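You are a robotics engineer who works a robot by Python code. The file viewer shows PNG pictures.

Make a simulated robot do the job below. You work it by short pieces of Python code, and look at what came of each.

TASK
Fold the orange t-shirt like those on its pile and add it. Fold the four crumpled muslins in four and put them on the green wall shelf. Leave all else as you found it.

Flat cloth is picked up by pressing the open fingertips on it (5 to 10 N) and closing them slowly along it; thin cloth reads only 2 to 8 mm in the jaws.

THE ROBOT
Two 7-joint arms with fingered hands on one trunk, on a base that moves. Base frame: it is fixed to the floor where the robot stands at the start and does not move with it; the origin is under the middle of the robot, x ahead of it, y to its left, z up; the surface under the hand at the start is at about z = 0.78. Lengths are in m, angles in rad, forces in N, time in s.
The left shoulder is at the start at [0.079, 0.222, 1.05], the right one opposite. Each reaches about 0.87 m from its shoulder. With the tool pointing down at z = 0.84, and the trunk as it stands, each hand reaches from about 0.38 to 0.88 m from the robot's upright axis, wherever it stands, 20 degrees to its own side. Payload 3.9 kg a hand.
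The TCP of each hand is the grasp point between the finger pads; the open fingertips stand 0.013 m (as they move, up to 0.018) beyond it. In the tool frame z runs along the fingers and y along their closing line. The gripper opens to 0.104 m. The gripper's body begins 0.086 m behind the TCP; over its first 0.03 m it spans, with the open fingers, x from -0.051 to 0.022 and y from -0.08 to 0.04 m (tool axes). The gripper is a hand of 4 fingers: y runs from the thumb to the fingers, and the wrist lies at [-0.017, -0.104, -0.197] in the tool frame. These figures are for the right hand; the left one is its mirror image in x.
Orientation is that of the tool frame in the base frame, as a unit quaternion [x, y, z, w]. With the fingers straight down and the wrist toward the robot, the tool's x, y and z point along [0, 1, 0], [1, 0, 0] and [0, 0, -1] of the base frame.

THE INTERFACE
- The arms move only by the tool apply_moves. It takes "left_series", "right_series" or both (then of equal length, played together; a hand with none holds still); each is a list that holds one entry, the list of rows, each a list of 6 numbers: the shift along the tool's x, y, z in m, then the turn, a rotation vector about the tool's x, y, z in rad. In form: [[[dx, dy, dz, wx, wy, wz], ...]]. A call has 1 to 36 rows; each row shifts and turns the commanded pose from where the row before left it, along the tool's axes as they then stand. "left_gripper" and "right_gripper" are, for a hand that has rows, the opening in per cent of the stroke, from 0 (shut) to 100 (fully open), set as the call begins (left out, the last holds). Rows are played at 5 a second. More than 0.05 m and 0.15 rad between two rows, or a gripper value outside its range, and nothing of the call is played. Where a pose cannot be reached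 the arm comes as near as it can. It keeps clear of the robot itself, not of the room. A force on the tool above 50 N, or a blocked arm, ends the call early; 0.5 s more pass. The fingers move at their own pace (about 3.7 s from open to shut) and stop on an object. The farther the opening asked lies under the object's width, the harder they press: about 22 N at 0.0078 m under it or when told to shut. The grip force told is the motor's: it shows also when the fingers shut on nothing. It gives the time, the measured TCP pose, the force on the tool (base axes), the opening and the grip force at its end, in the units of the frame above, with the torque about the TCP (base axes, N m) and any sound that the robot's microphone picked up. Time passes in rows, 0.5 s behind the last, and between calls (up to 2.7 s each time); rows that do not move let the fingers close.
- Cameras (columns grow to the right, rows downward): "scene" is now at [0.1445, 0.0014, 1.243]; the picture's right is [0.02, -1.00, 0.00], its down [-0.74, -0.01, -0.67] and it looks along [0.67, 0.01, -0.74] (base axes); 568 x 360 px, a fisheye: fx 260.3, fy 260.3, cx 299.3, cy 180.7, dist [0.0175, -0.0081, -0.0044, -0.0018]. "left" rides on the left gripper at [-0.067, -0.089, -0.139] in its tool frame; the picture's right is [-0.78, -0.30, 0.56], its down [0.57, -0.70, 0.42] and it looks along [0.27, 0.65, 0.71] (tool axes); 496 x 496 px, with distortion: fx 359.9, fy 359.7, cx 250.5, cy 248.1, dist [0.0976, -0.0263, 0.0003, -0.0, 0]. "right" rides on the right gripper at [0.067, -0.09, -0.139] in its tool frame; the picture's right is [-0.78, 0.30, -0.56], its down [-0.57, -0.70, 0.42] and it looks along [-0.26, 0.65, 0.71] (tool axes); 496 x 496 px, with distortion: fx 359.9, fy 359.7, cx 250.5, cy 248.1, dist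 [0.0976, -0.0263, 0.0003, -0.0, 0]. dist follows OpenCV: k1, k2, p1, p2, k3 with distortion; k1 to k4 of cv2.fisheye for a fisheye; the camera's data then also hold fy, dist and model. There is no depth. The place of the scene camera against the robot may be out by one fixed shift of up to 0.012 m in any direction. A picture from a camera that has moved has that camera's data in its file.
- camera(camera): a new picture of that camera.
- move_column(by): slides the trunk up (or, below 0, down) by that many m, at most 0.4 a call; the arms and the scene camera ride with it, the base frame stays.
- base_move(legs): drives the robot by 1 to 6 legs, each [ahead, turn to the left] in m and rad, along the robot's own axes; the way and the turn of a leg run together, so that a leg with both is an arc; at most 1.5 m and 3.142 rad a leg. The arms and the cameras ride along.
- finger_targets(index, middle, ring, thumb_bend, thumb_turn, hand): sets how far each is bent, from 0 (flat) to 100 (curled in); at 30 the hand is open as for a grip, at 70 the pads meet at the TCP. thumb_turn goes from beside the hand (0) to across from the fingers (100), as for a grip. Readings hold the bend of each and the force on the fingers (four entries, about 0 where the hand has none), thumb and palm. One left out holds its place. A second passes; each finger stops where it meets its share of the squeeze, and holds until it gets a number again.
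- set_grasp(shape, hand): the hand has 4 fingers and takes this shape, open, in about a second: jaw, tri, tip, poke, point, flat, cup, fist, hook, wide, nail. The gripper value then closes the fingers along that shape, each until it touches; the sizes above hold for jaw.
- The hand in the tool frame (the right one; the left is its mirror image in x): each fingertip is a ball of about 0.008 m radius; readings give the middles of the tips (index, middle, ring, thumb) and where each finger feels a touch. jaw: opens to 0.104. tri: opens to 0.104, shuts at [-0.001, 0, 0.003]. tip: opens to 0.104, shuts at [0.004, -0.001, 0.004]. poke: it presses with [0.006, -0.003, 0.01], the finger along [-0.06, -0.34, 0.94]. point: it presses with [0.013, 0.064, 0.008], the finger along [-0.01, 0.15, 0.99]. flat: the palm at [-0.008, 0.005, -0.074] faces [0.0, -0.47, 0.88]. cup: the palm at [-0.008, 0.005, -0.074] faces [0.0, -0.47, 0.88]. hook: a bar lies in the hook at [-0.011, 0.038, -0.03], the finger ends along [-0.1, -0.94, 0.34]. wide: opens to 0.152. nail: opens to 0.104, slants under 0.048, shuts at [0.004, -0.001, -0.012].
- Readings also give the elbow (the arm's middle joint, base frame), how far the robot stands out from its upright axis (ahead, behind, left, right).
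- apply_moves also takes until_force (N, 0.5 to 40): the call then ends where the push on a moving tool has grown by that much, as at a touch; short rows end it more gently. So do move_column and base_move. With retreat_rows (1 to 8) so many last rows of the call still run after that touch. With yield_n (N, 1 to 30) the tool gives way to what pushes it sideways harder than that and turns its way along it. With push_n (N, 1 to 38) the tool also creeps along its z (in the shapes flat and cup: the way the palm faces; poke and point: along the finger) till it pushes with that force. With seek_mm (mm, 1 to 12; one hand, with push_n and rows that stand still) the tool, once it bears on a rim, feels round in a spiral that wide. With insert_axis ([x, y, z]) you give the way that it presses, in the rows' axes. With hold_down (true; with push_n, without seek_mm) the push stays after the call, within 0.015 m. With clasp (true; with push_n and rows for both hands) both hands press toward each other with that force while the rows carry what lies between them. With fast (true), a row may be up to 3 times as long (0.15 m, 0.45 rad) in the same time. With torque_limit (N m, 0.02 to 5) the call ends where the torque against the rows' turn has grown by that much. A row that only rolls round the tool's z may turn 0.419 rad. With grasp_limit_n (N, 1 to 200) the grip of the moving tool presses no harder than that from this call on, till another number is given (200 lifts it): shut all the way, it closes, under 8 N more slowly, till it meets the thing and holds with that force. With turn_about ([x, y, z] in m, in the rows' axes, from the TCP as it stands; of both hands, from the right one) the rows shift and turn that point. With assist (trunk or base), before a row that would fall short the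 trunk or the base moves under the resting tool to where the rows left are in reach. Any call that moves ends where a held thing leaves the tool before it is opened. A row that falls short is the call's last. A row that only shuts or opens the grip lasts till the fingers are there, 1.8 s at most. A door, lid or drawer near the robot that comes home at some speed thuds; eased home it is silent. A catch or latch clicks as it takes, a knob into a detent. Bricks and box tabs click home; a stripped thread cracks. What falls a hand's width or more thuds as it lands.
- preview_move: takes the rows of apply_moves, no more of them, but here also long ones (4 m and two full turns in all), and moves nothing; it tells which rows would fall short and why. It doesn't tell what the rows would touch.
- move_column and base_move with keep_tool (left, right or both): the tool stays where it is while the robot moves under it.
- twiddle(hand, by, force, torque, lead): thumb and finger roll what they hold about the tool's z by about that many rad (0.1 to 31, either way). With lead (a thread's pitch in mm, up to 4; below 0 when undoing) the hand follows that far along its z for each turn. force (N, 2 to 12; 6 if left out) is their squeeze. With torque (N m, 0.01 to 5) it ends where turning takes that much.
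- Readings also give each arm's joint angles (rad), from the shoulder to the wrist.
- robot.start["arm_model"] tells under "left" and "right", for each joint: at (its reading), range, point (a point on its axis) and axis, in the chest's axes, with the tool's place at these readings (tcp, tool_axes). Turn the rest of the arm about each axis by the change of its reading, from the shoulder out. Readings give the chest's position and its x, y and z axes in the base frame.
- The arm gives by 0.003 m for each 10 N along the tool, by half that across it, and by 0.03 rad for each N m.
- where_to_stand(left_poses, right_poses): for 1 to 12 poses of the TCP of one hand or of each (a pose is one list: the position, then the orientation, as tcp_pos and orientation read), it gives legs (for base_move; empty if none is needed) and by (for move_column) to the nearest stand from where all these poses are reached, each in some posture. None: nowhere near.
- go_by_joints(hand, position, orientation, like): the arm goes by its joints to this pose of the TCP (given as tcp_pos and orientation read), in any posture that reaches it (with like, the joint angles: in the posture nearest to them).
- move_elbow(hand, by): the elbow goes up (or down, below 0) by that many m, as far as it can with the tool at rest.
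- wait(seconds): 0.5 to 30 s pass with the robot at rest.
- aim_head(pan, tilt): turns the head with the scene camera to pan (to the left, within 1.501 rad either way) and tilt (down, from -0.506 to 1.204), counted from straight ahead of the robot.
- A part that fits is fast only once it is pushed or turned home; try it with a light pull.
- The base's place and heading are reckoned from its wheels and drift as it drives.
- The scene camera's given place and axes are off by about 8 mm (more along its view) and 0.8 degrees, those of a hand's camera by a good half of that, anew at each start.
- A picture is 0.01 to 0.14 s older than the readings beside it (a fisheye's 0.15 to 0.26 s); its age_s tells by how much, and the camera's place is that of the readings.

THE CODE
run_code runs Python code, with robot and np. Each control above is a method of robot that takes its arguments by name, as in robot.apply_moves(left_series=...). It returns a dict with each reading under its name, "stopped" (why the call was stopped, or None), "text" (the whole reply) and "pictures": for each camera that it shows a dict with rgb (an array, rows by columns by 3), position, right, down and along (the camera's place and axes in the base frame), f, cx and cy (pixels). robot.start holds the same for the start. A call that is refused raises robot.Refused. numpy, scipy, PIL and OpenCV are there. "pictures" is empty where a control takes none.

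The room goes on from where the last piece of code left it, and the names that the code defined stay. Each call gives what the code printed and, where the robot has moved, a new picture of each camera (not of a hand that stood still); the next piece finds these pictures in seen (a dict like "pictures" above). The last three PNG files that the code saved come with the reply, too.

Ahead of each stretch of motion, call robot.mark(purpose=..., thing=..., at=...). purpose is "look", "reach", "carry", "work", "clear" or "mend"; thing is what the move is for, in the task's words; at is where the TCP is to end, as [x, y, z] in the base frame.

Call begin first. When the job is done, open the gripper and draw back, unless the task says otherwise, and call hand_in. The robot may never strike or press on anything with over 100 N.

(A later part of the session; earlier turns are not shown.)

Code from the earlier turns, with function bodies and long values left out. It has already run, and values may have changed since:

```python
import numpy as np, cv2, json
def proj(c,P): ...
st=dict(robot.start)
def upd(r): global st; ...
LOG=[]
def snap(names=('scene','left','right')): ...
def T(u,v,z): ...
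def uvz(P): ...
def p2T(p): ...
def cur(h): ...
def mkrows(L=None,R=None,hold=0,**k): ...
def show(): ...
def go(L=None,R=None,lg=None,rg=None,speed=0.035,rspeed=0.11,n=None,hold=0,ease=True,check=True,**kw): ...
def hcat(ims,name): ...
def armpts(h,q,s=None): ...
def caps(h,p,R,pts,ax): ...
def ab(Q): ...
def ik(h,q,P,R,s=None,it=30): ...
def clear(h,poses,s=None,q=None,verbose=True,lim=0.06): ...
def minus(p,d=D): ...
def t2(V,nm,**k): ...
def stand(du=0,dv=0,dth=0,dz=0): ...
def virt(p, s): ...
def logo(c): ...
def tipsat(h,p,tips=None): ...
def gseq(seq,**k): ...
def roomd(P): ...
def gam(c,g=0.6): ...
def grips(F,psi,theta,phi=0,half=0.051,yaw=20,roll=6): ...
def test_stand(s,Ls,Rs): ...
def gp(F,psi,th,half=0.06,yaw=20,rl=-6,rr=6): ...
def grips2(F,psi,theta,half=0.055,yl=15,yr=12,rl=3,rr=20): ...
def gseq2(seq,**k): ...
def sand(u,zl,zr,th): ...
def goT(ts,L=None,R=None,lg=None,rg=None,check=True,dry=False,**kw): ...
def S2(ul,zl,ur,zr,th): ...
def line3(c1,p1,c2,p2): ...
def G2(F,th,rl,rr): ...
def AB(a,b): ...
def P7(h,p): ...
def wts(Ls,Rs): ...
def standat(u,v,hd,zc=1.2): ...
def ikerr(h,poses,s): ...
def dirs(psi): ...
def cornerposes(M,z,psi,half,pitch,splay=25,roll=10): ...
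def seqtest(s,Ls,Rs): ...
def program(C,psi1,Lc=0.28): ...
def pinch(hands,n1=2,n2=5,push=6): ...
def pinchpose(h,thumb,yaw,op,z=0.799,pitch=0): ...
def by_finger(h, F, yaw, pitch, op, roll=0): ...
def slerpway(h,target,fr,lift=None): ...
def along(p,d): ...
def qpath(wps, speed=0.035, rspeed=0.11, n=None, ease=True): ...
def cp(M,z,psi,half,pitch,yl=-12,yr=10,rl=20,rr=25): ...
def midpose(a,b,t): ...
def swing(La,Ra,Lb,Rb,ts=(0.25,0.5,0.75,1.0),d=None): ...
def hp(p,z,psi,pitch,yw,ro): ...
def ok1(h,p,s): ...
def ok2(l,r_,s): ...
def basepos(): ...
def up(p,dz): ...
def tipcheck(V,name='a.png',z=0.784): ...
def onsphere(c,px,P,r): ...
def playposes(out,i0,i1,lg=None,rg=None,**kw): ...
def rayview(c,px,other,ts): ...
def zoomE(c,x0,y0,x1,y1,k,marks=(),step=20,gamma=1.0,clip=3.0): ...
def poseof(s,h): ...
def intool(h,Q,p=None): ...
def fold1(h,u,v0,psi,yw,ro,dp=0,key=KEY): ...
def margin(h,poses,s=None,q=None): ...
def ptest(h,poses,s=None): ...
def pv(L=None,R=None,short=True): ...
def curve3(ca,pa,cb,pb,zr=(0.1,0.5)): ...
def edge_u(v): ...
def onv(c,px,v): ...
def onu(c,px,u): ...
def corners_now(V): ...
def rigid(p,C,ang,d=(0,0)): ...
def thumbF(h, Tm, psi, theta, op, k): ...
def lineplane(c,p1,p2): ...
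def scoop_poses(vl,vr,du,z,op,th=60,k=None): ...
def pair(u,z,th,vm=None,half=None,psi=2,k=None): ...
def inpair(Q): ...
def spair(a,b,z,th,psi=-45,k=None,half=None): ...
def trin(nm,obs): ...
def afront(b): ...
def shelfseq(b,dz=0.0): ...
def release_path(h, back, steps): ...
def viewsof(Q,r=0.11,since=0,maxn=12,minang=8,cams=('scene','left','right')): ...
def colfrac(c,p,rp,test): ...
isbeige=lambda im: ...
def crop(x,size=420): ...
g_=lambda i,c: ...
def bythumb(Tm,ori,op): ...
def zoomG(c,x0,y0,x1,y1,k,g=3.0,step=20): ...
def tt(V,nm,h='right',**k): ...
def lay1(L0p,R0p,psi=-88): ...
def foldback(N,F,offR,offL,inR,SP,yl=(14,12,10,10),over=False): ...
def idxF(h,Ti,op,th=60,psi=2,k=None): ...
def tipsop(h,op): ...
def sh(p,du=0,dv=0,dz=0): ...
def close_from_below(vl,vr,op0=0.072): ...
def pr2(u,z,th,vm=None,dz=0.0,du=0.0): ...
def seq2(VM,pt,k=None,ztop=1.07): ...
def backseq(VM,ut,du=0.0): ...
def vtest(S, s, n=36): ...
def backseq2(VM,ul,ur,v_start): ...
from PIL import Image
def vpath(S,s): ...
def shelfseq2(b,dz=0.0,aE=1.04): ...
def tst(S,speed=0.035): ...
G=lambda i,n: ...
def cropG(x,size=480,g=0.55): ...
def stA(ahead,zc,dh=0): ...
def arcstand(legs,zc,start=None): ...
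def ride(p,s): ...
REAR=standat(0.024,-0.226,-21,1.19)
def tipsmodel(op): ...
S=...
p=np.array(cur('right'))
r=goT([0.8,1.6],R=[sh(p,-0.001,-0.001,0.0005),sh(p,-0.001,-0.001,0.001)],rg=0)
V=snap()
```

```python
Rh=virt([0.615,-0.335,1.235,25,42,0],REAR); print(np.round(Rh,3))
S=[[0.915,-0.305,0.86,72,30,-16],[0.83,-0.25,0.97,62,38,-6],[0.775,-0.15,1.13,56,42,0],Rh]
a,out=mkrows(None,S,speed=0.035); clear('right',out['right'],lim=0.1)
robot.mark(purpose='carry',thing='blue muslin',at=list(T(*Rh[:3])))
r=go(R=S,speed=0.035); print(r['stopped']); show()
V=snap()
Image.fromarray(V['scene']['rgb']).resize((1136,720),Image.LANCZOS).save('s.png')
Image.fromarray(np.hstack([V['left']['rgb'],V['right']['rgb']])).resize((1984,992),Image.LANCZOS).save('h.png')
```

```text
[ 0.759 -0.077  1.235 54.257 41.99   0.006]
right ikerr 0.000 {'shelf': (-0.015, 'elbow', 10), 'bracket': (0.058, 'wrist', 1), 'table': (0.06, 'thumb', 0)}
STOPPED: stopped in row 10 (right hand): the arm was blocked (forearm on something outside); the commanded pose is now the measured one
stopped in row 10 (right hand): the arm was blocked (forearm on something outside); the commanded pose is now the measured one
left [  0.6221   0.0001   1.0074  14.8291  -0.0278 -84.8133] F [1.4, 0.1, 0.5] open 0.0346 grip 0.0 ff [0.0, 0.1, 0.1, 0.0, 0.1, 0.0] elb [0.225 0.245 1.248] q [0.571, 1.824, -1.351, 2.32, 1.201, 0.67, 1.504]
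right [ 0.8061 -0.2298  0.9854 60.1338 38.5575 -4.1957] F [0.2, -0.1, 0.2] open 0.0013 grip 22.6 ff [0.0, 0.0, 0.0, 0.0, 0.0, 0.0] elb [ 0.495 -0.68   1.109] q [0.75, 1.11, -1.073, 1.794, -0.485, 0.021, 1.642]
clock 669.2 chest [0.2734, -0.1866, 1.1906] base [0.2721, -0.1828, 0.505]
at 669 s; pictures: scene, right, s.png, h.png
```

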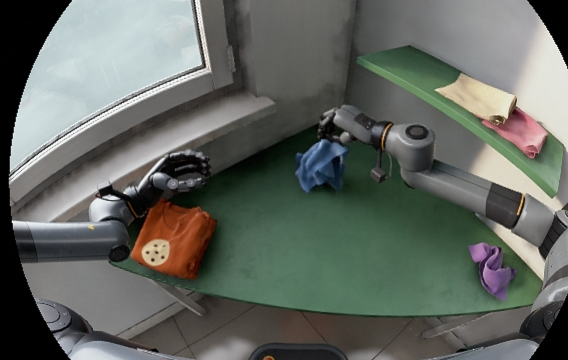

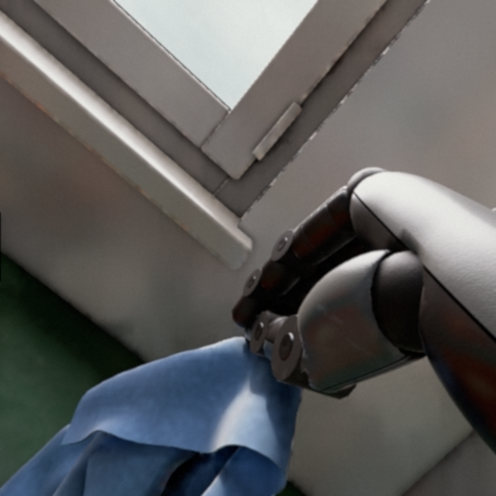

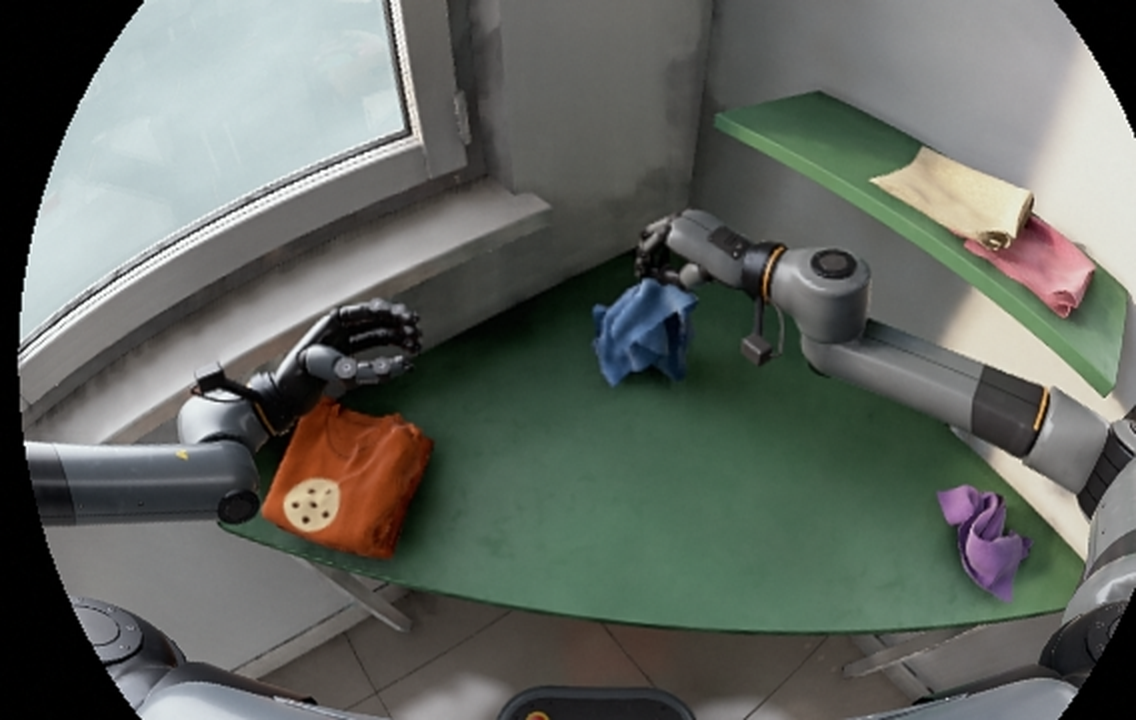

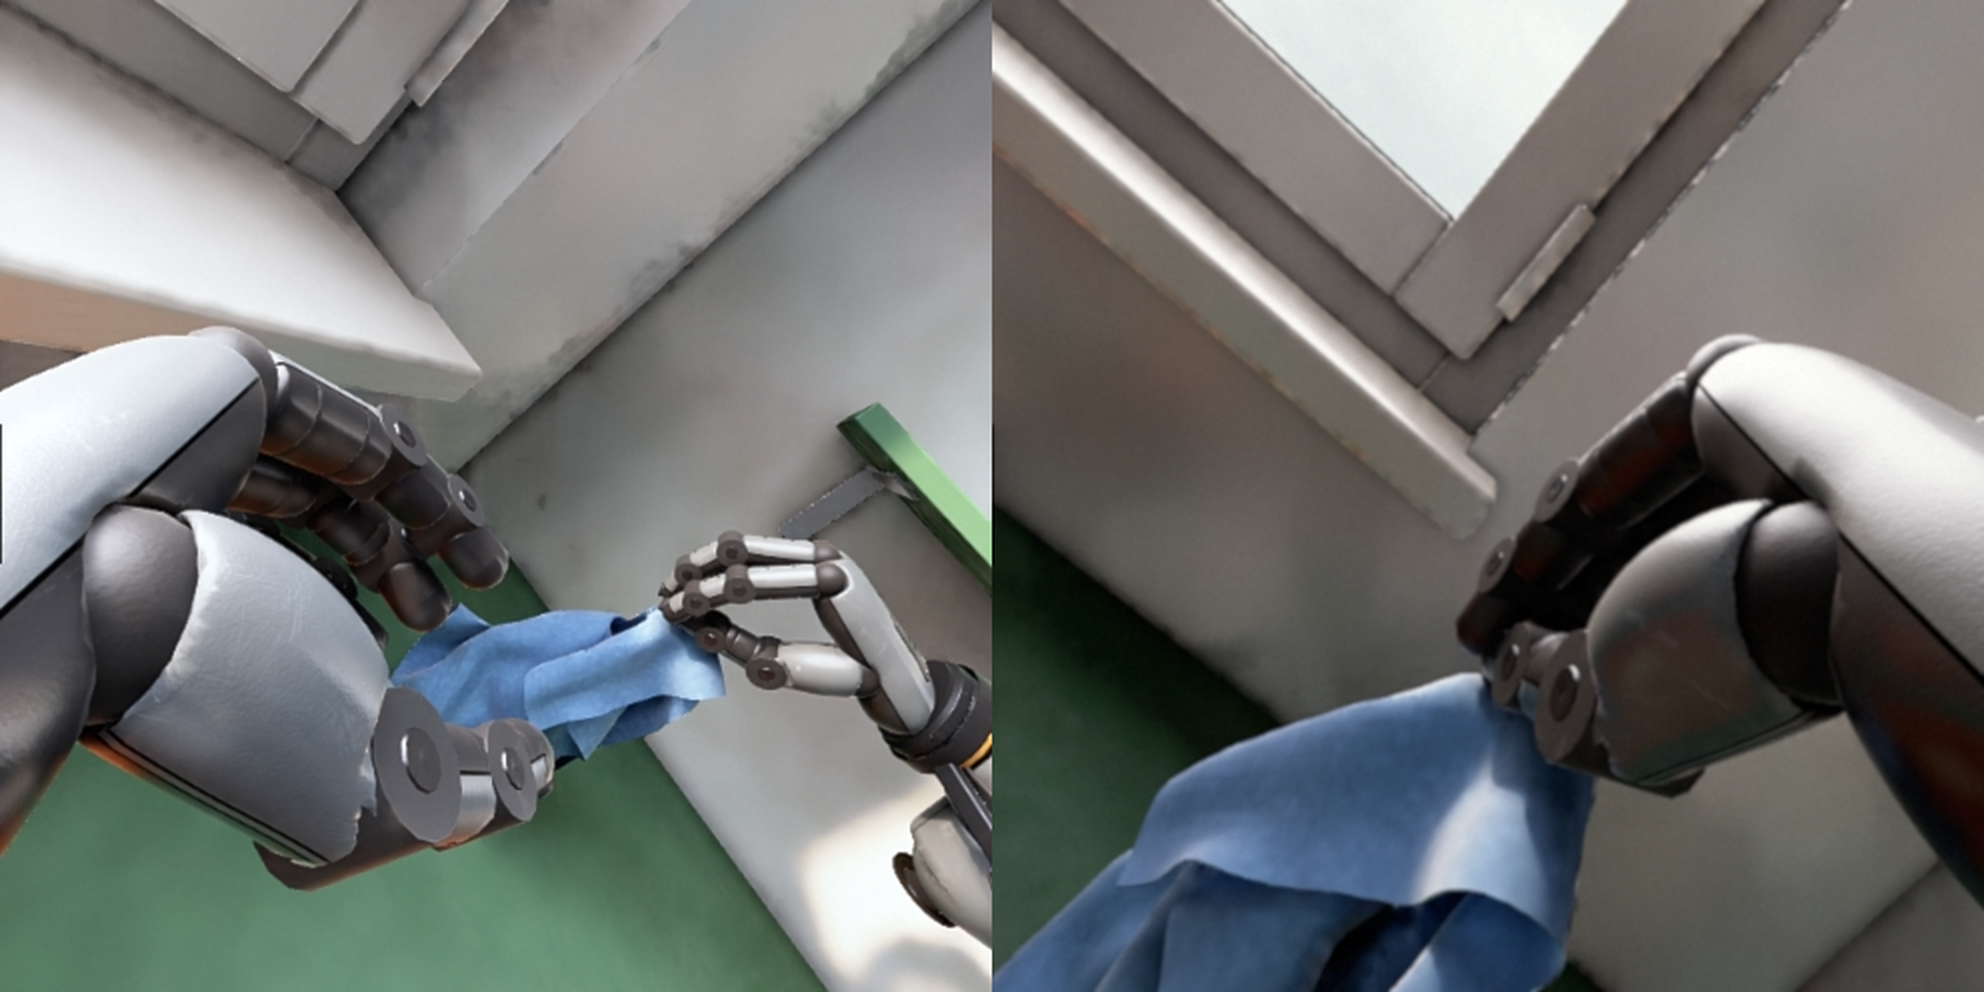

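```python
robot.mark(purpose='mend',thing='blue muslin',at=list(T(*cur('right')[:3])))
r=upd(robot.move_elbow(hand='right',by=-0.09)); print(r['stopped']); show()
def chk(out,need=0.012,needarm=0.025,s=None):
    s=s or st; bad=[]
    for h in out:
        q=s[h+'_joint angles']; best={}
        for i,p in enumerate(out[h]):
            q,e=ik(h,q,*p2T(p),s)
            for P,r_,nm in caps(h,*armpts(h,q,s)):
                for k,d in roomd(P).items():
                    if k=='table' and nm in('finger','thumb'): d+=0.02
                    m=d-r_-(needarm if nm in('elbow','forearm') else need)
                    if m<best.get(k,(0,))[0]: best[k]=(m,round(float(d-r_),3),nm,i)
        bad+=[(h,k)+v[1:] for k,v in best.items()]
    return bad
def gos(L=None,R=None,need=0.012,**k):
    a,out=mkrows(L,R,speed=k.get('speed',0.035),rspeed=k.get('rspeed',0.11)); bad=chk(out,need)
    if bad: raise Exception('clearance: %s'%bad)
    return go(L=L,R=R,**k)
for legs in ([[-0.10,-0.51],[-0.07,0]],[[-0.17,-0.51]]):
    print(legs)
    for f in (0,0.2,0.4,0.6,0.8,1.0):
        s,bp=arcstand([[legs[0][0]*f,legs[0][1]*f]],1.19)
        print(f,bp,end=' '); clear('right',[ride(cur('right'),s)],s,lim=0.09)
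```

```text
None
left [  0.622    0.0002   1.0077  14.7539   0.0409 -84.7779] F [1.3, -0.1, 0.7] open 0.0346 grip 0.0 ff [0.0, 0.1, 0.1, 0.1, 0.0, 0.0] elb [0.225 0.245 1.248] q [0.572, 1.827, -1.351, 2.321, 1.201, 0.67, 1.504]
right [ 0.8054 -0.2305  0.9853 59.8648 38.1975 -4.1267] F [0.3, -0.1, -0.2] open 0.0013 grip 21.9 ff [0.1, 0.0, 0.0, 0.0, 0.0, 0.0] elb [ 0.465 -0.646  1.021] q [0.466, 0.817, -0.515, 1.676, -1.548, 0.452, 2.405]
clock 671.1 chest [0.273, -0.1864, 1.1902] base [0.2721, -0.1829, 0.505]
[[-0.1, -0.51], [-0.07, 0]]
0 [ 0.19  -0.267  8.308] right ikerr 0.000 {'shelf': (0.042, 'wrist', 0)}
0.2 [ 0.17  -0.269  2.464] right ikerr 0.000 {'shelf': (0.033, 'wrist', 0)}
0.4 [ 0.15  -0.269 -3.38 ] right ikerr 0.000 {'shelf': (0.03, 'wrist', 0)}
0.6 [ 0.13  -0.267 -9.225] right ikerr 0.000 {'shelf': (0.03, 'wrist', 0), 'bracket': (0.077, 'wrist', 0)}
0.8 [  0.111  -0.262 -15.069] right ikerr 0.000 {'shelf': (0.03, 'knuckle', 0)}
1.0 [  0.092  -0.256 -20.913] right ikerr 0.000 {'shelf': (0.029, 'knuckle', 0)}
[[-0.17, -0.51]]
0 [ 0.19  -0.267  8.308] right ikerr 0.000 {'shelf': (0.042, 'wrist', 0)}
0.2 [ 0.156 -0.27   2.464] right ikerr 0.000 {'shelf': (0.04, 'wrist', 0)}
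0.4 [ 0.122 -0.27  -3.38 ] right ikerr 0.000 {'shelf': (0.043, 'wrist', 0)}
0.6 [ 0.088 -0.266 -9.225] right ikerr 0.000 {'shelf': (0.049, 'knuckle', 0)}
0.8 [  0.055  -0.259 -15.069] right ikerr 0.000 {'shelf': (0.051, 'knuckle', 0)}
1.0 [  0.023  -0.249 -20.913] right ikerr 0.000 {'shelf': (0.06, 'knuckle', 0)}
at 671 s; pictures: scene
```

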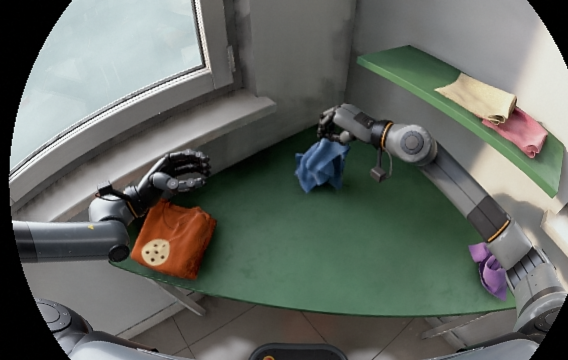

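```python
robot.mark(purpose='carry',thing='blue muslin',at=list(T(0.60,-0.35,1.18)))
r=upd(robot.base_move(legs=[[-0.17,-0.51]])); print(r['stopped'],basepos()); show()
V=snap()
Image.fromarray(V['scene']['rgb']).resize((1136,720),Image.LANCZOS).save('s.png')
```

```text
None [  0.019  -0.255 -21.429]
left [  0.5303  -0.2313   1.0068 -14.6578  -0.0749 -84.8326] F [1.5, -0.9, 0.6] open 0.0346 grip 0.0 ff [0.2, 0.0, 0.0, 0.1, 0.0, 0.0] elb [0.304 0.178 1.248] q [0.572, 1.826, -1.349, 2.323, 1.203, 0.668, 1.503]
right [ 0.5768 -0.522   0.9842 30.6076 38.3954 -4.3689] F [0.3, -0.5, -0.1] open 0.0012 grip 21.6 ff [0.1, 0.1, 0.1, 0.0, 0.0, 0.0] elb [ 0.073 -0.716  1.02 ] q [0.466, 0.813, -0.517, 1.672, -1.541, 0.447, 2.391]
clock 673.2 chest [0.1085, -0.2299, 1.1902] base [0.1077, -0.2321, -0.014]
at 673 s; pictures: scene, right, left, s.png
```

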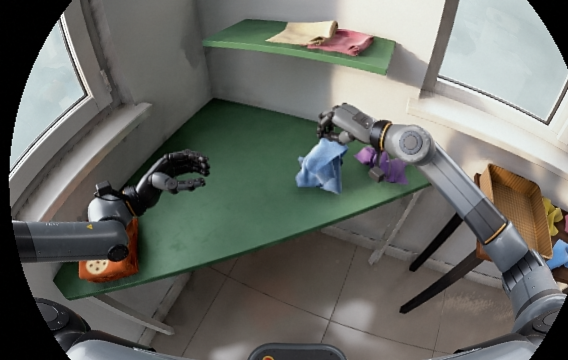

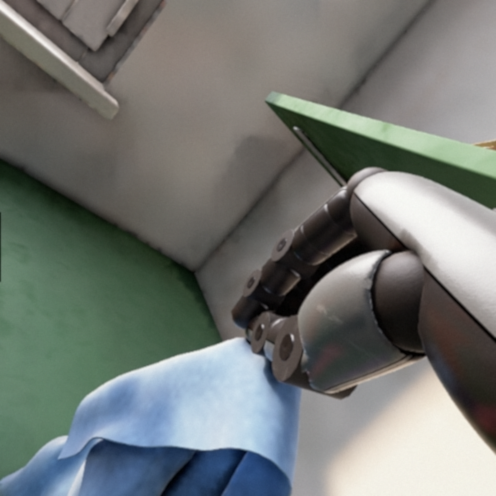

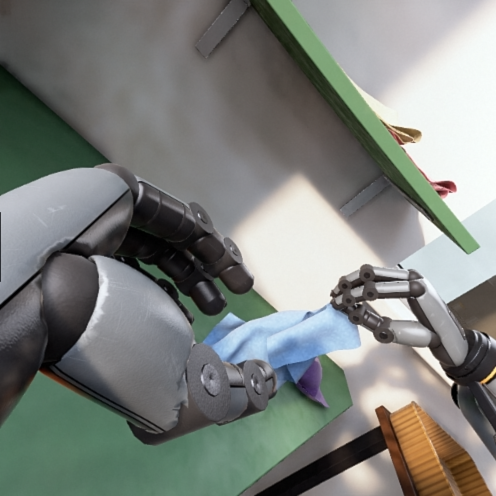

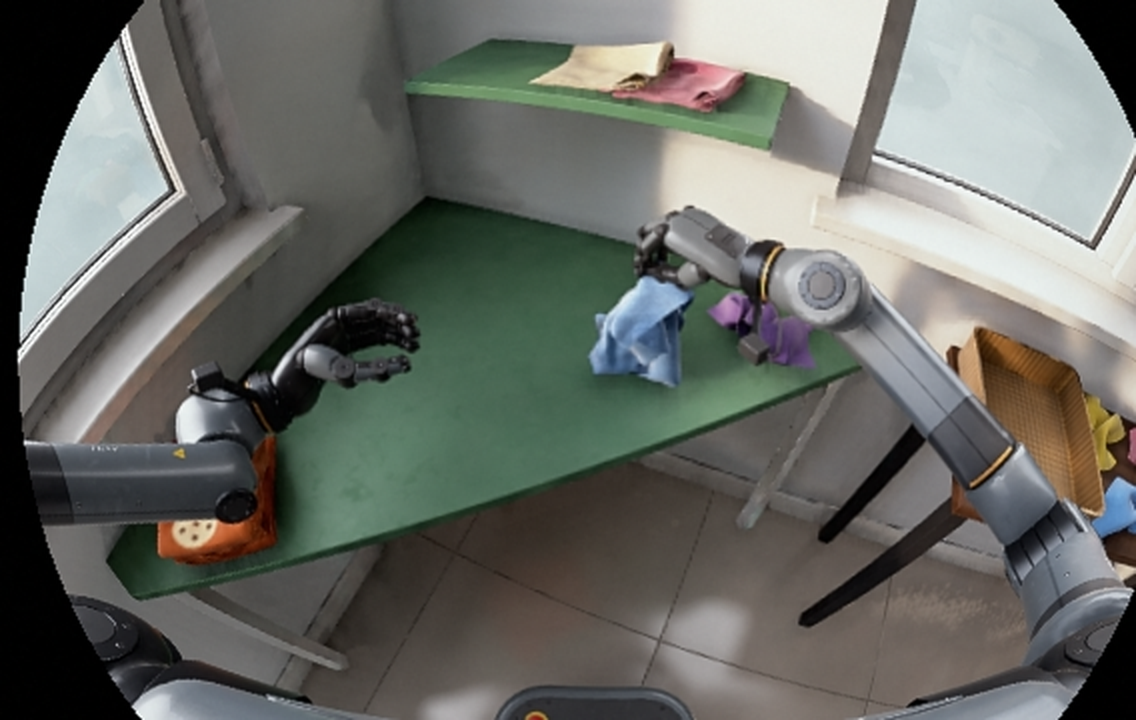

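```python
hcat([zoomE(V['scene'],285,130,360,200,12,clip=2,step=10),zoomE(V['left'],180,280,380,420,5,clip=2)],'b0.png')
Vp=LOG[-2]
hcat([zoomE(Vp['scene'],285,130,360,200,12,clip=2,step=10),zoomE(Vp['left'],180,280,380,420,5,clip=2)],'b1.png')
```

```text
at 673 s; pictures: b0.png, b1.png
```

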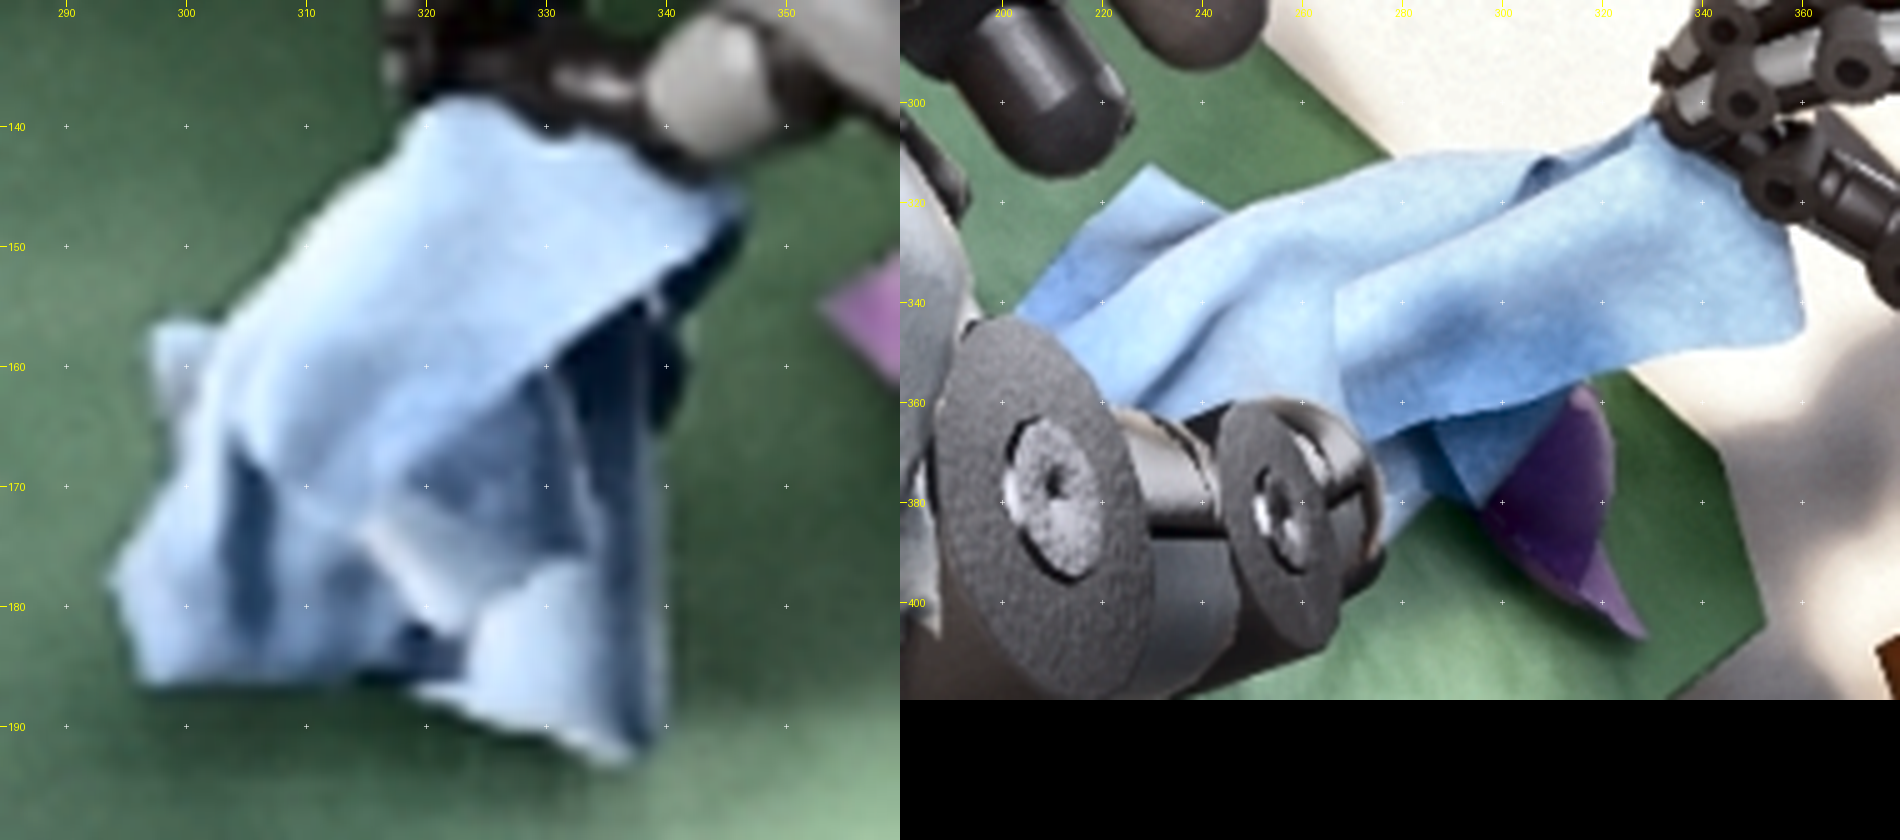

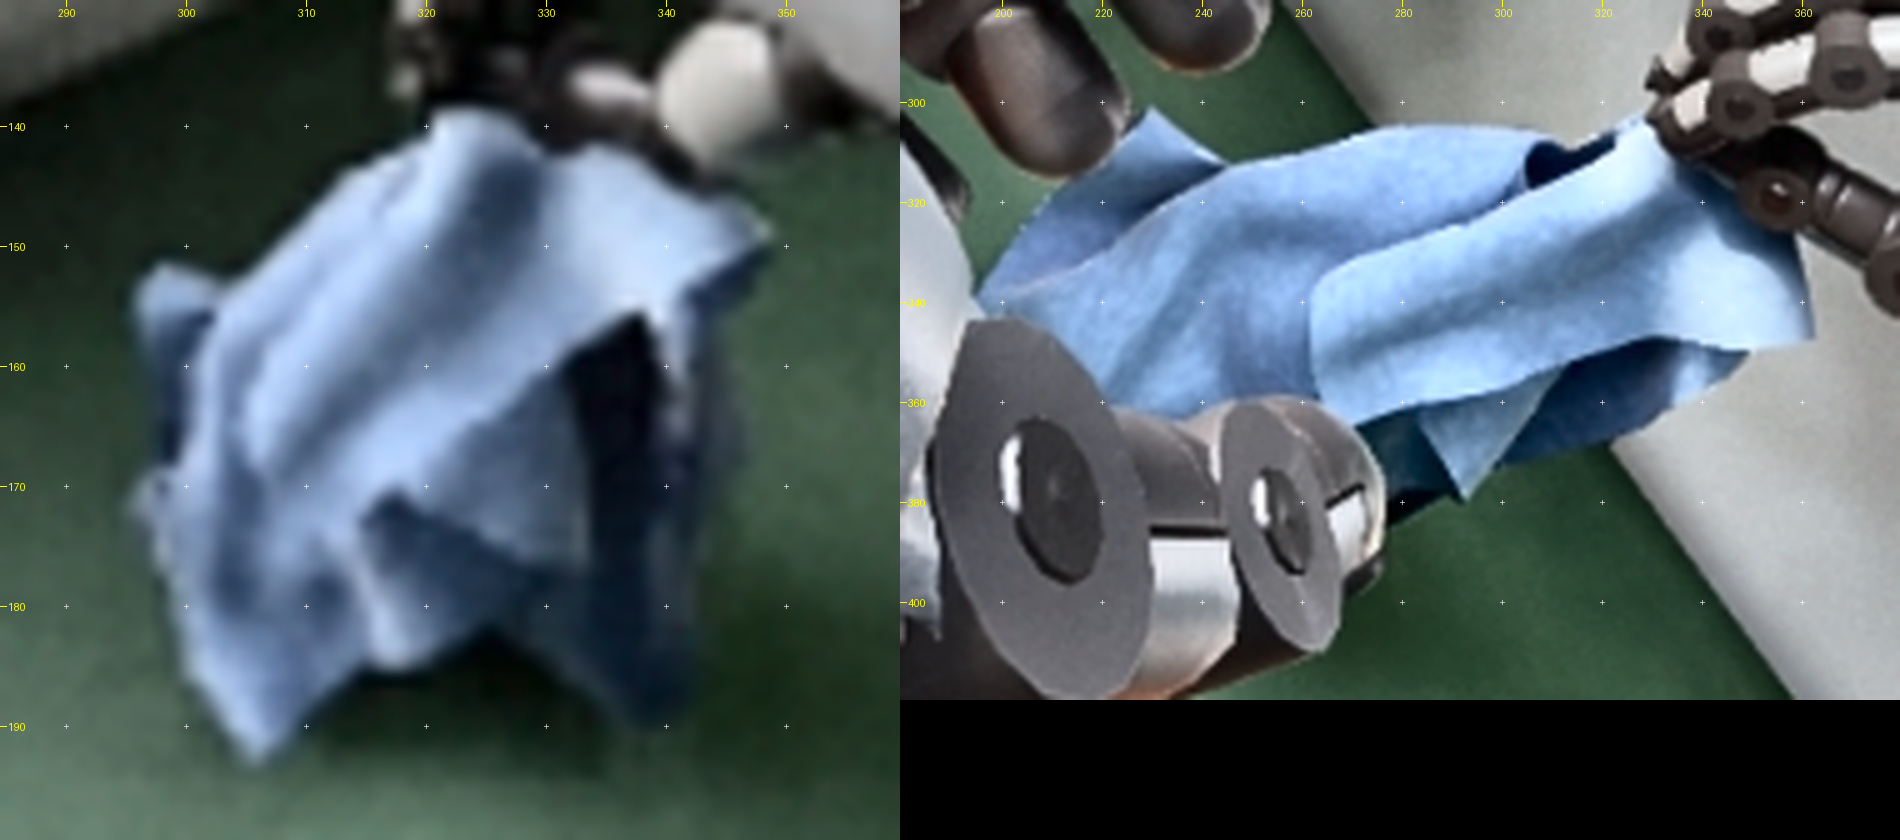

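```python
S=[[0.585,-0.47,1.08,30,39,-2],[0.595,-0.385,1.17,30,40,0]]
r=gos(R=S,speed=0.03); print(r['stopped']); show()
V=snap()
hcat([zoomE(V['scene'],220,30,340,190,5.5,clip=2,step=10),zoomE(V['left'],150,130,496,496,2.5,clip=2)],'b0.png')
```

```text
None
left [  0.5288  -0.2312   1.0072 -14.7144  -0.0232 -84.8901] F [1.3, -0.6, 0.6] open 0.0346 grip 0.1 ff [0.0, 0.0, 0.0, 0.1, 0.1, 0.1] elb [0.304 0.178 1.248] q [0.572, 1.826, -1.349, 2.323, 1.203, 0.668, 1.503]
right [ 0.5941 -0.385   1.1704 29.7612 39.7821 -0.0864] F [0.1, -0.3, -0.2] open 0.0012 grip 21.9 ff [0.0, 0.1, 0.0, 0.0, 0.1, 0.0] elb [ 0.205 -0.629  1.022] q [0.785, 0.353, -0.246, 1.791, -2.217, 1.019, 3.016]
clock 676.6 chest [0.1074, -0.2301, 1.19] base [0.1078, -0.2321, -0.013]
at 677 s; pictures: scene, right, b0.png
```

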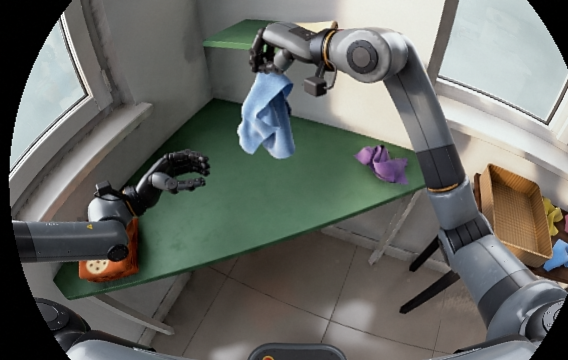

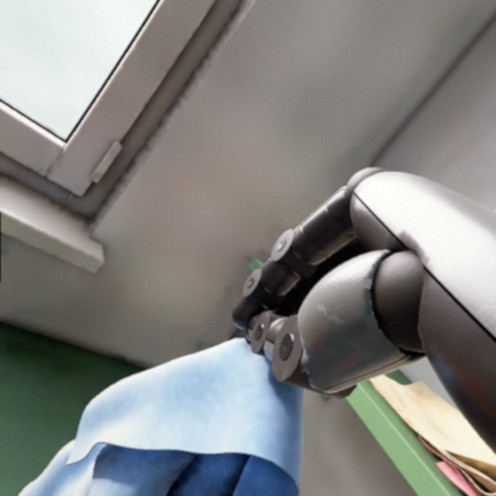

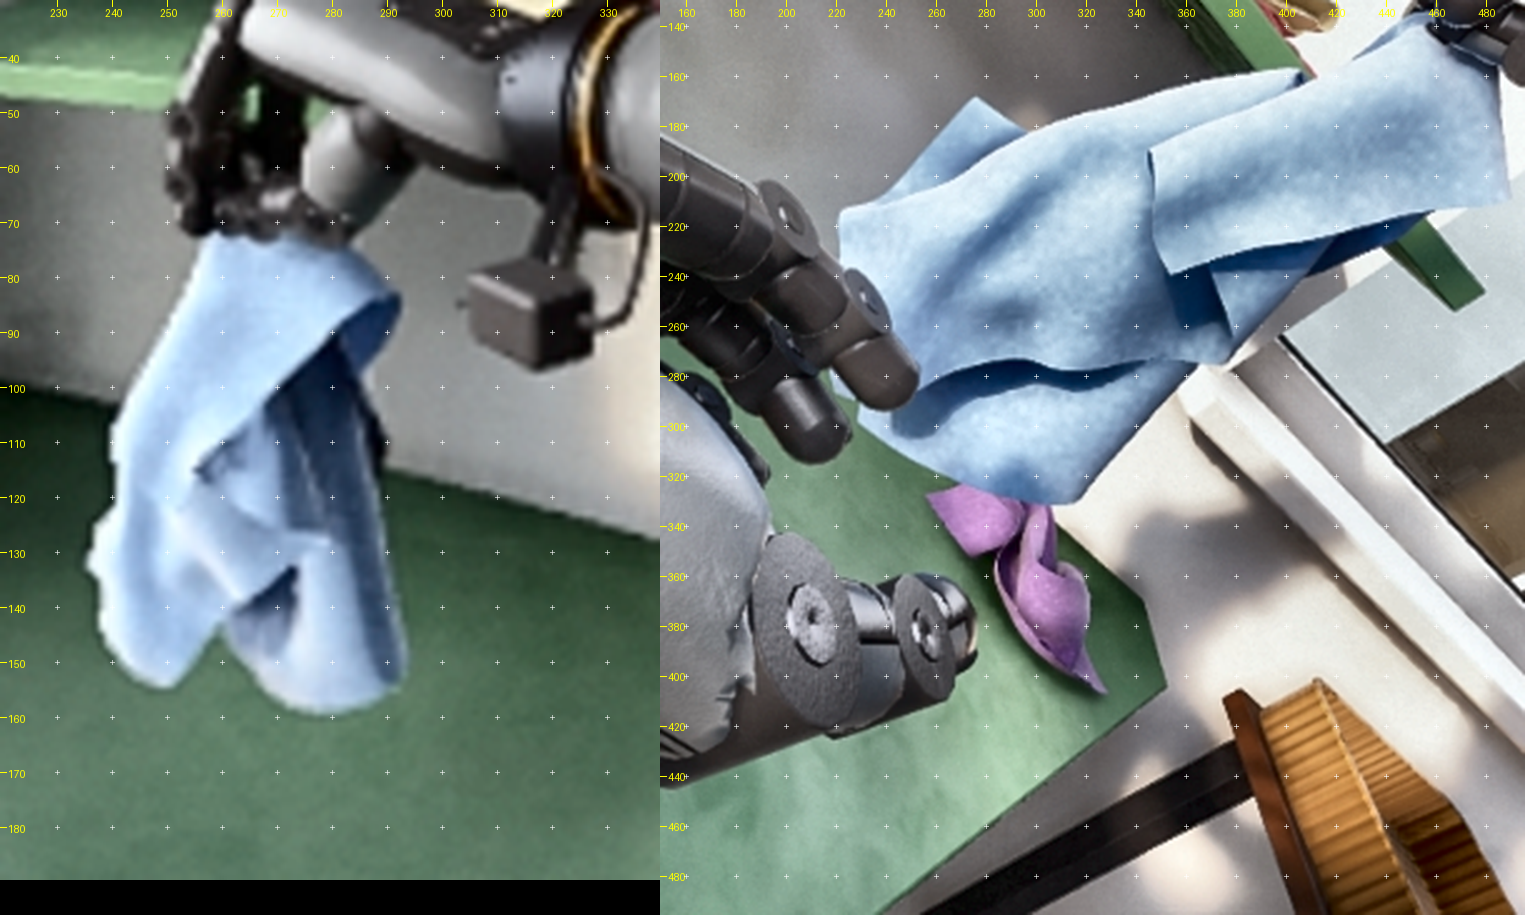

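```python
K=t2(V,'corner',left=(353.5,239),right=(67,465),scene=(254.5,116.5))
o=curve3(V['left'],[(380,231),(410,224),(440,217),(470,212)],V['right'],[(67,465),(85,456),(100,442),(130,448),(180,451),(240,453),(275,465),(298,485)],zr=(0.12,0.4))
for q,d in o: print('side hem',np.round(q,3),round(d,1))
o=curve3(V['left'],[(347,222),(347,205),(345,190)],V['right'],[(67,465),(73,445),(78,420),(90,398),(110,385)],zr=(0.12,0.4))
for q,d in o: print('bottom hem',np.round(q,3),round(d,1))
hcat([zoomE(V['right'],0,320,320,496,4,clip=2),zoomE(V['left'],320,150,496,300,4.5,clip=2)],'b0.png')
```

```text
corner [ 0.5761 -0.3618  1.0665] [[np.float64(4.1), np.float64(-3.0)], [np.float64(16.0), np.float64(-7.2)], [np.float64(-0.5), np.float64(4.8)]]
side hem [ 0.57  -0.364  1.082] 0.4
side hem [ 0.566 -0.382  1.101] 0.2
side hem [ 0.562 -0.399  1.121] 0.2
side hem [ 0.556 -0.414  1.14 ] 0.1
bottom hem [ 0.584 -0.346  1.068] 0.2
bottom hem [ 0.592 -0.339  1.076] 0.1
bottom hem [ 0.603 -0.34   1.082] 0.1
at 677 s; pictures: none, as the robot has not moved
```

```python
V=snap()
hcat([zoomE(V['right'],0,320,320,496,3.5,clip=2),zoomE(V['left'],320,150,496,300,4.5,clip=2)],'c0.png')
hcat([zoomE(V['scene'],230,60,300,165,9,clip=3,step=10)],'c1.png')
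```

```text
at 677 s; pictures: c0.png, c1.png
```

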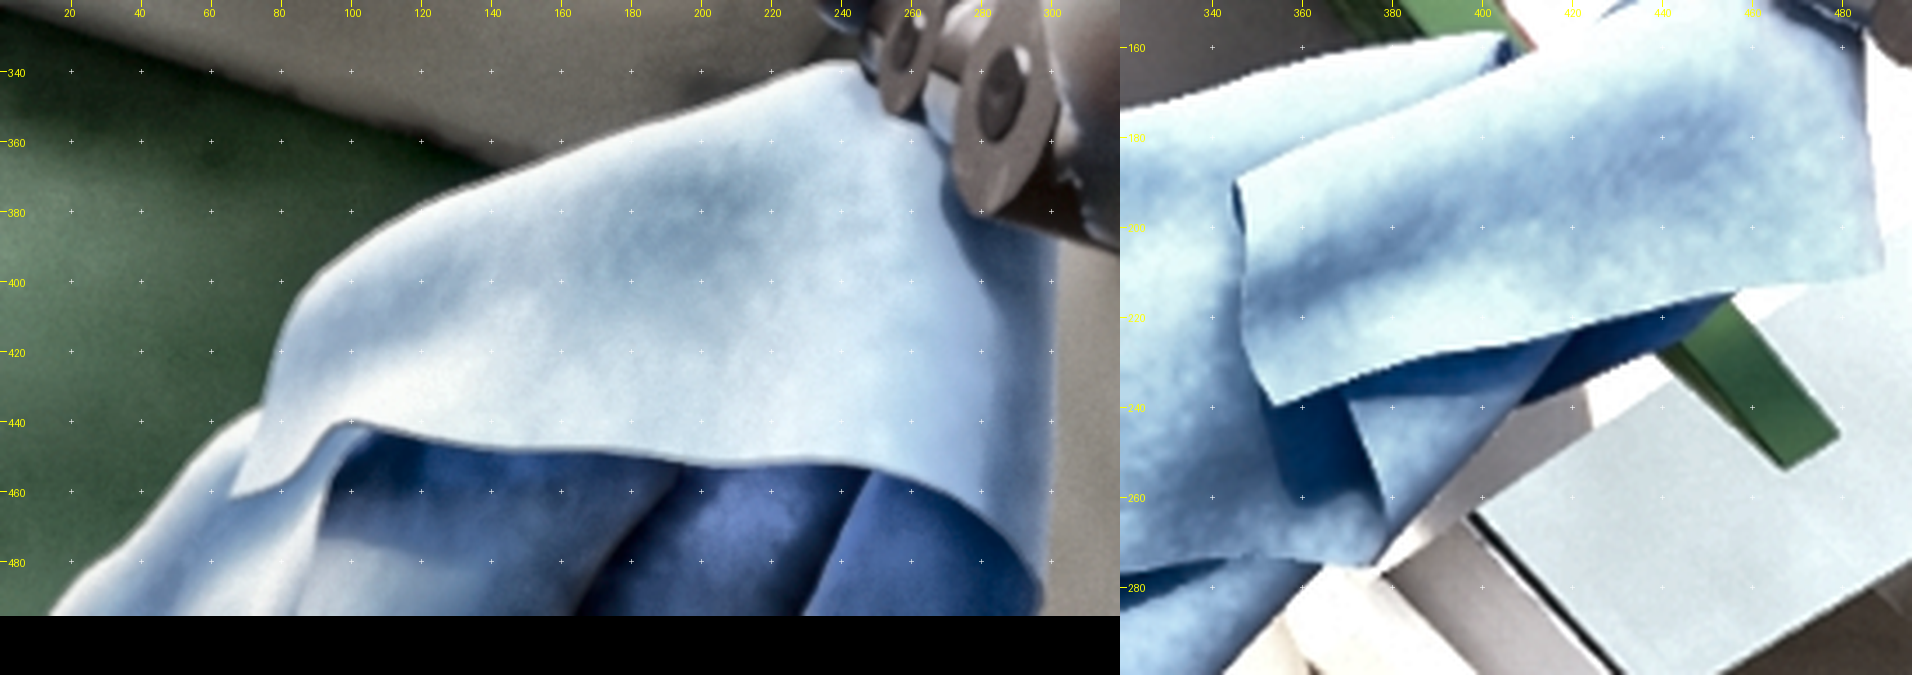

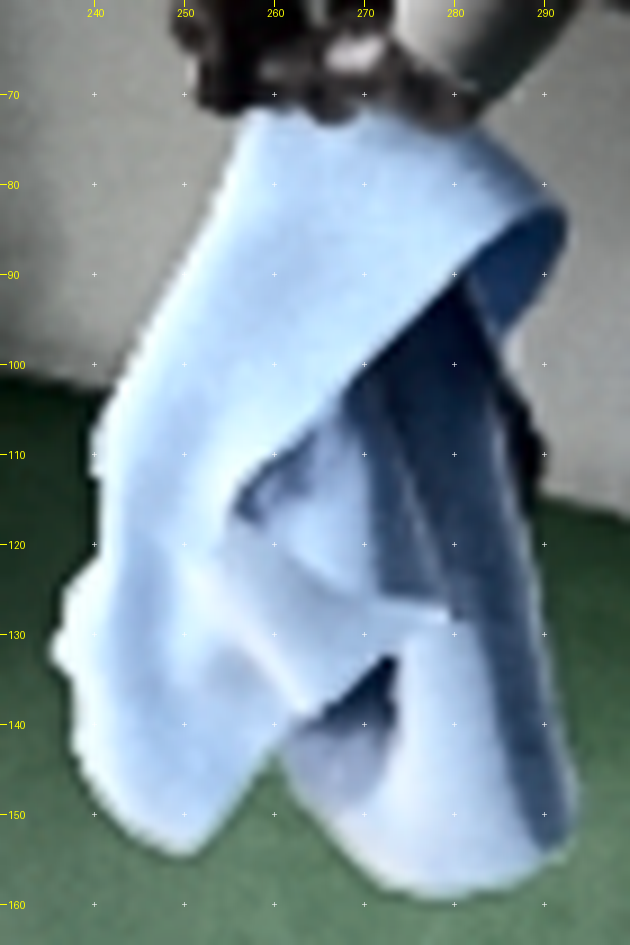

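```python
K=t2(V,'corner',left=(354,239.5),right=(65,462)); print(np.round(proj(V['scene'],T(*K)),1))
Va=LOG[-3]; Vb=LOG[-4]
print(np.round(poseof(Va['st'],'right'),3) if 0 else '')
Q=t2(Va,'far (before lift)',left=(229,313),scene=(298,156)); print(np.round(Q-uvz(np.array(Va['st']['right_tcp_pos'])),3))
for sp in [(240,106),(240,112),(236,131),(238,124)]:
    t2(V,'far now %s'%(sp,),left=(276,168),scene=sp)
for sp in [(240,112),(236,131),(238,143),(250,154)]:
    t2(V,'tip2 now %s'%(sp,),left=(222,213),scene=sp)
t2(V,'right low',left=(316,330),scene=(291,154)); t2(V,'mid',left=(378,266),scene=(279,128))
hcat([zoomE(V['left'],200,140,400,345,5,clip=4)],'c0.png')
```

```text
corner [ 0.5729 -0.3569  1.0625] [[np.float64(-0.3), np.float64(1.6)], [np.float64(2.3), np.float64(-2.5)]]
[252.1 124.3]

far (before lift) [ 0.64   -0.4814  0.8655] [[np.float64(0.6), np.float64(-1.9)], [np.float64(0.1), np.float64(0.9)]]
[ 0.063  0.041 -0.119]
far now (240, 106) [ 0.6682 -0.3485  1.0487] [[np.float64(0.5), np.float64(-2.2)], [np.float64(0.4), np.float64(0.7)]]
far now (240, 112) [ 0.6602 -0.3437  1.0448] [[np.float64(-1.1), np.float64(5.0)], [np.float64(-0.8), np.float64(-1.7)]]
far now (236, 131) [ 0.629  -0.3189  1.0377] [[np.float64(-4.0), np.float64(27.6)], [np.float64(-4.7), np.float64(-8.2)]]
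far now (238, 124) [ 0.6412 -0.3292  1.0396] [[np.float64(-3.2), np.float64(19.2)], [np.float64(-3.2), np.float64(-5.9)]]
tip2 now (240, 112) [ 0.6837 -0.3493  0.998 ] [[np.float64(7.3), np.float64(-21.7)], [np.float64(2.3), np.float64(8.3)]]
tip2 now (236, 131) [ 0.6555 -0.3274  0.9906] [[np.float64(0.3), np.float64(-1.0)], [np.float64(0.1), np.float64(0.3)]]
tip2 now (238, 143) [ 0.6417 -0.3231  0.9825] [[np.float64(-2.8), np.float64(15.6)], [np.float64(-2.1), np.float64(-5.2)]]
tip2 now (250, 154) [ 0.639  -0.3414  0.9643] [[np.float64(-3.4), np.float64(34.6)], [np.float64(-5.4), np.float64(-11.7)]]
right low [ 0.5486 -0.4306  0.9745] [[np.float64(0.3), np.float64(-1.5)], [np.float64(0.1), np.float64(0.6)]]
mid [ 0.556  -0.4069  1.0569] [[np.float64(-1.3), np.float64(5.2)], [np.float64(-0.7), np.float64(-2.2)]]
at 677 s; pictures: c0.png
```

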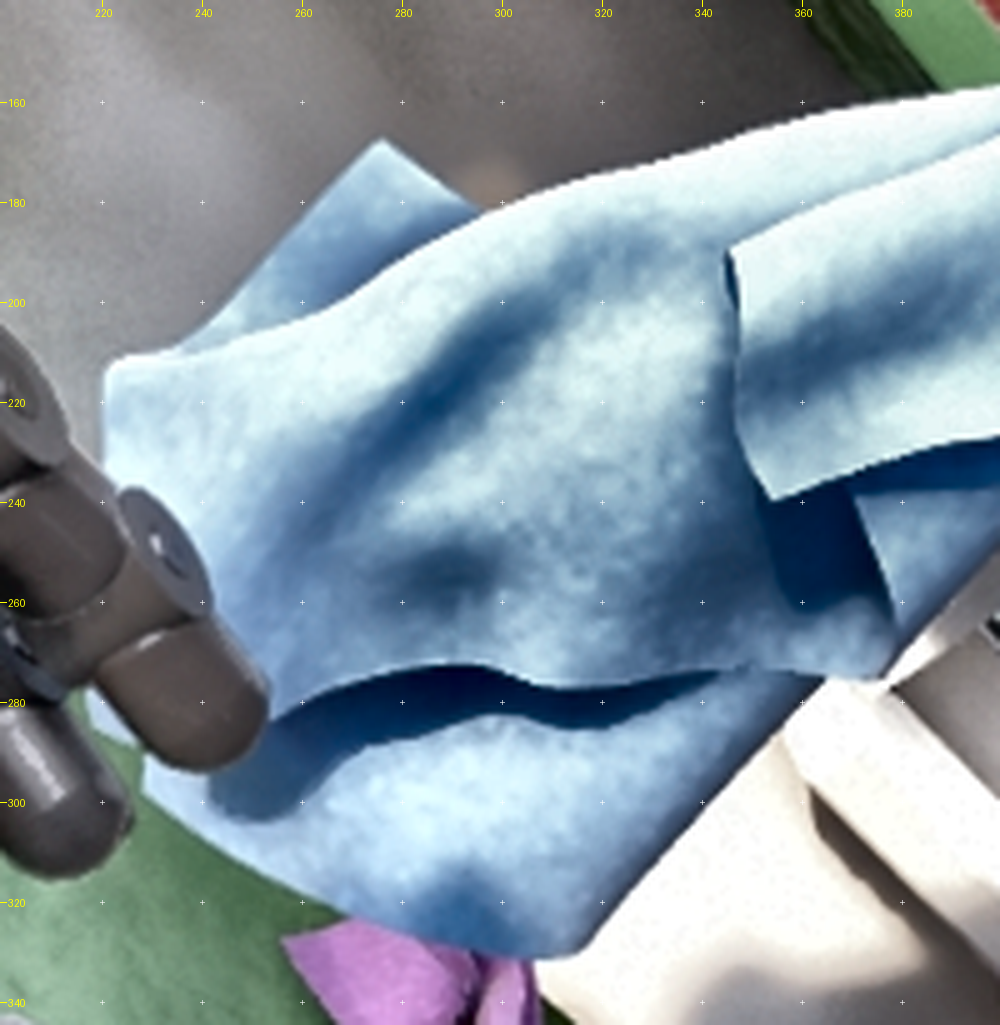

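```python
Rt=[0.575,-0.345,1.19,90,41,0]; Lt=[0.572,-0.175,1.055,-3,0,-85]
a,out=mkrows([midpose(cur('left'),Lt,0.75),Lt],[midpose(cur('right'),Rt,0.5),Rt],speed=0.03)
print([l[:220] for l in robot.preview_move(**a)['text'].split('\n') if 'fingertips' not in l],len(out['left']))
for h in out: q,_=clear(h,out[h],lim=0.1); print(np.round(q,2))
```

```text
['every row is in reach'] 12
left ikerr 0.000 {}
[ 0.61  2.03 -1.32  2.38  1.42  0.7   1.5 ]
right ikerr 0.000 {'shelf': (0.042, 'wrist', 11)}
[ 1.19  0.15 -0.21  0.87 -1.31  1.6   1.95]
at 677 s; pictures: scene
```

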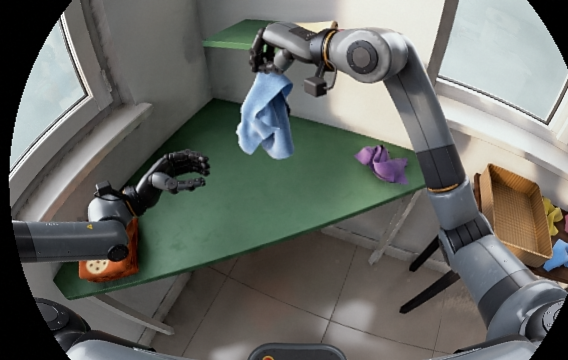

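```python
Rt=[0.57,-0.34,1.19,90,41,0]; Lt=[0.57,-0.17,1.055,-3,0,-85]
robot.mark(purpose='reach',thing='blue muslin corner',at=list(T(0.575,-0.27,1.06)))
r=gos(L=[midpose(cur('left'),Lt,0.75),Lt],R=[midpose(cur('right'),Rt,0.5),Rt],speed=0.03,rspeed=0.09,hold=2); print(r['stopped']); show()
V=snap()
hcat([zoomE(V['scene'],180,20,320,170,6,clip=3,step=10),zoomE(V['left'],150,130,496,496,2.5,clip=2)],'d0.png')
```

```text
None
left [  0.5701  -0.1698   1.0552  -3.2338   0.0828 -84.9076] F [1.3, -0.6, 0.7] open 0.0346 grip 0.1 ff [0.0, 0.1, 0.1, 0.0, 0.0, 0.0] elb [0.268 0.178 1.301] q [0.592, 2.047, -1.321, 2.374, 1.396, 0.717, 1.522]
right [ 0.5691 -0.3393  1.1904 90.3612 41.203  -0.1311] F [-0.5, 0.2, 0.0] open 0.0012 grip 22.2 ff [0.1, 0.1, 0.0, 0.1, 0.1, 0.0] elb [ 0.284 -0.579  1.112] q [1.182, 0.202, -0.318, 0.918, -1.206, 1.546, 1.958]
clock 680.8 chest [0.1073, -0.2301, 1.1902] base [0.1078, -0.2321, -0.014]
at 681 s; pictures: scene, right, left, d0.png
```

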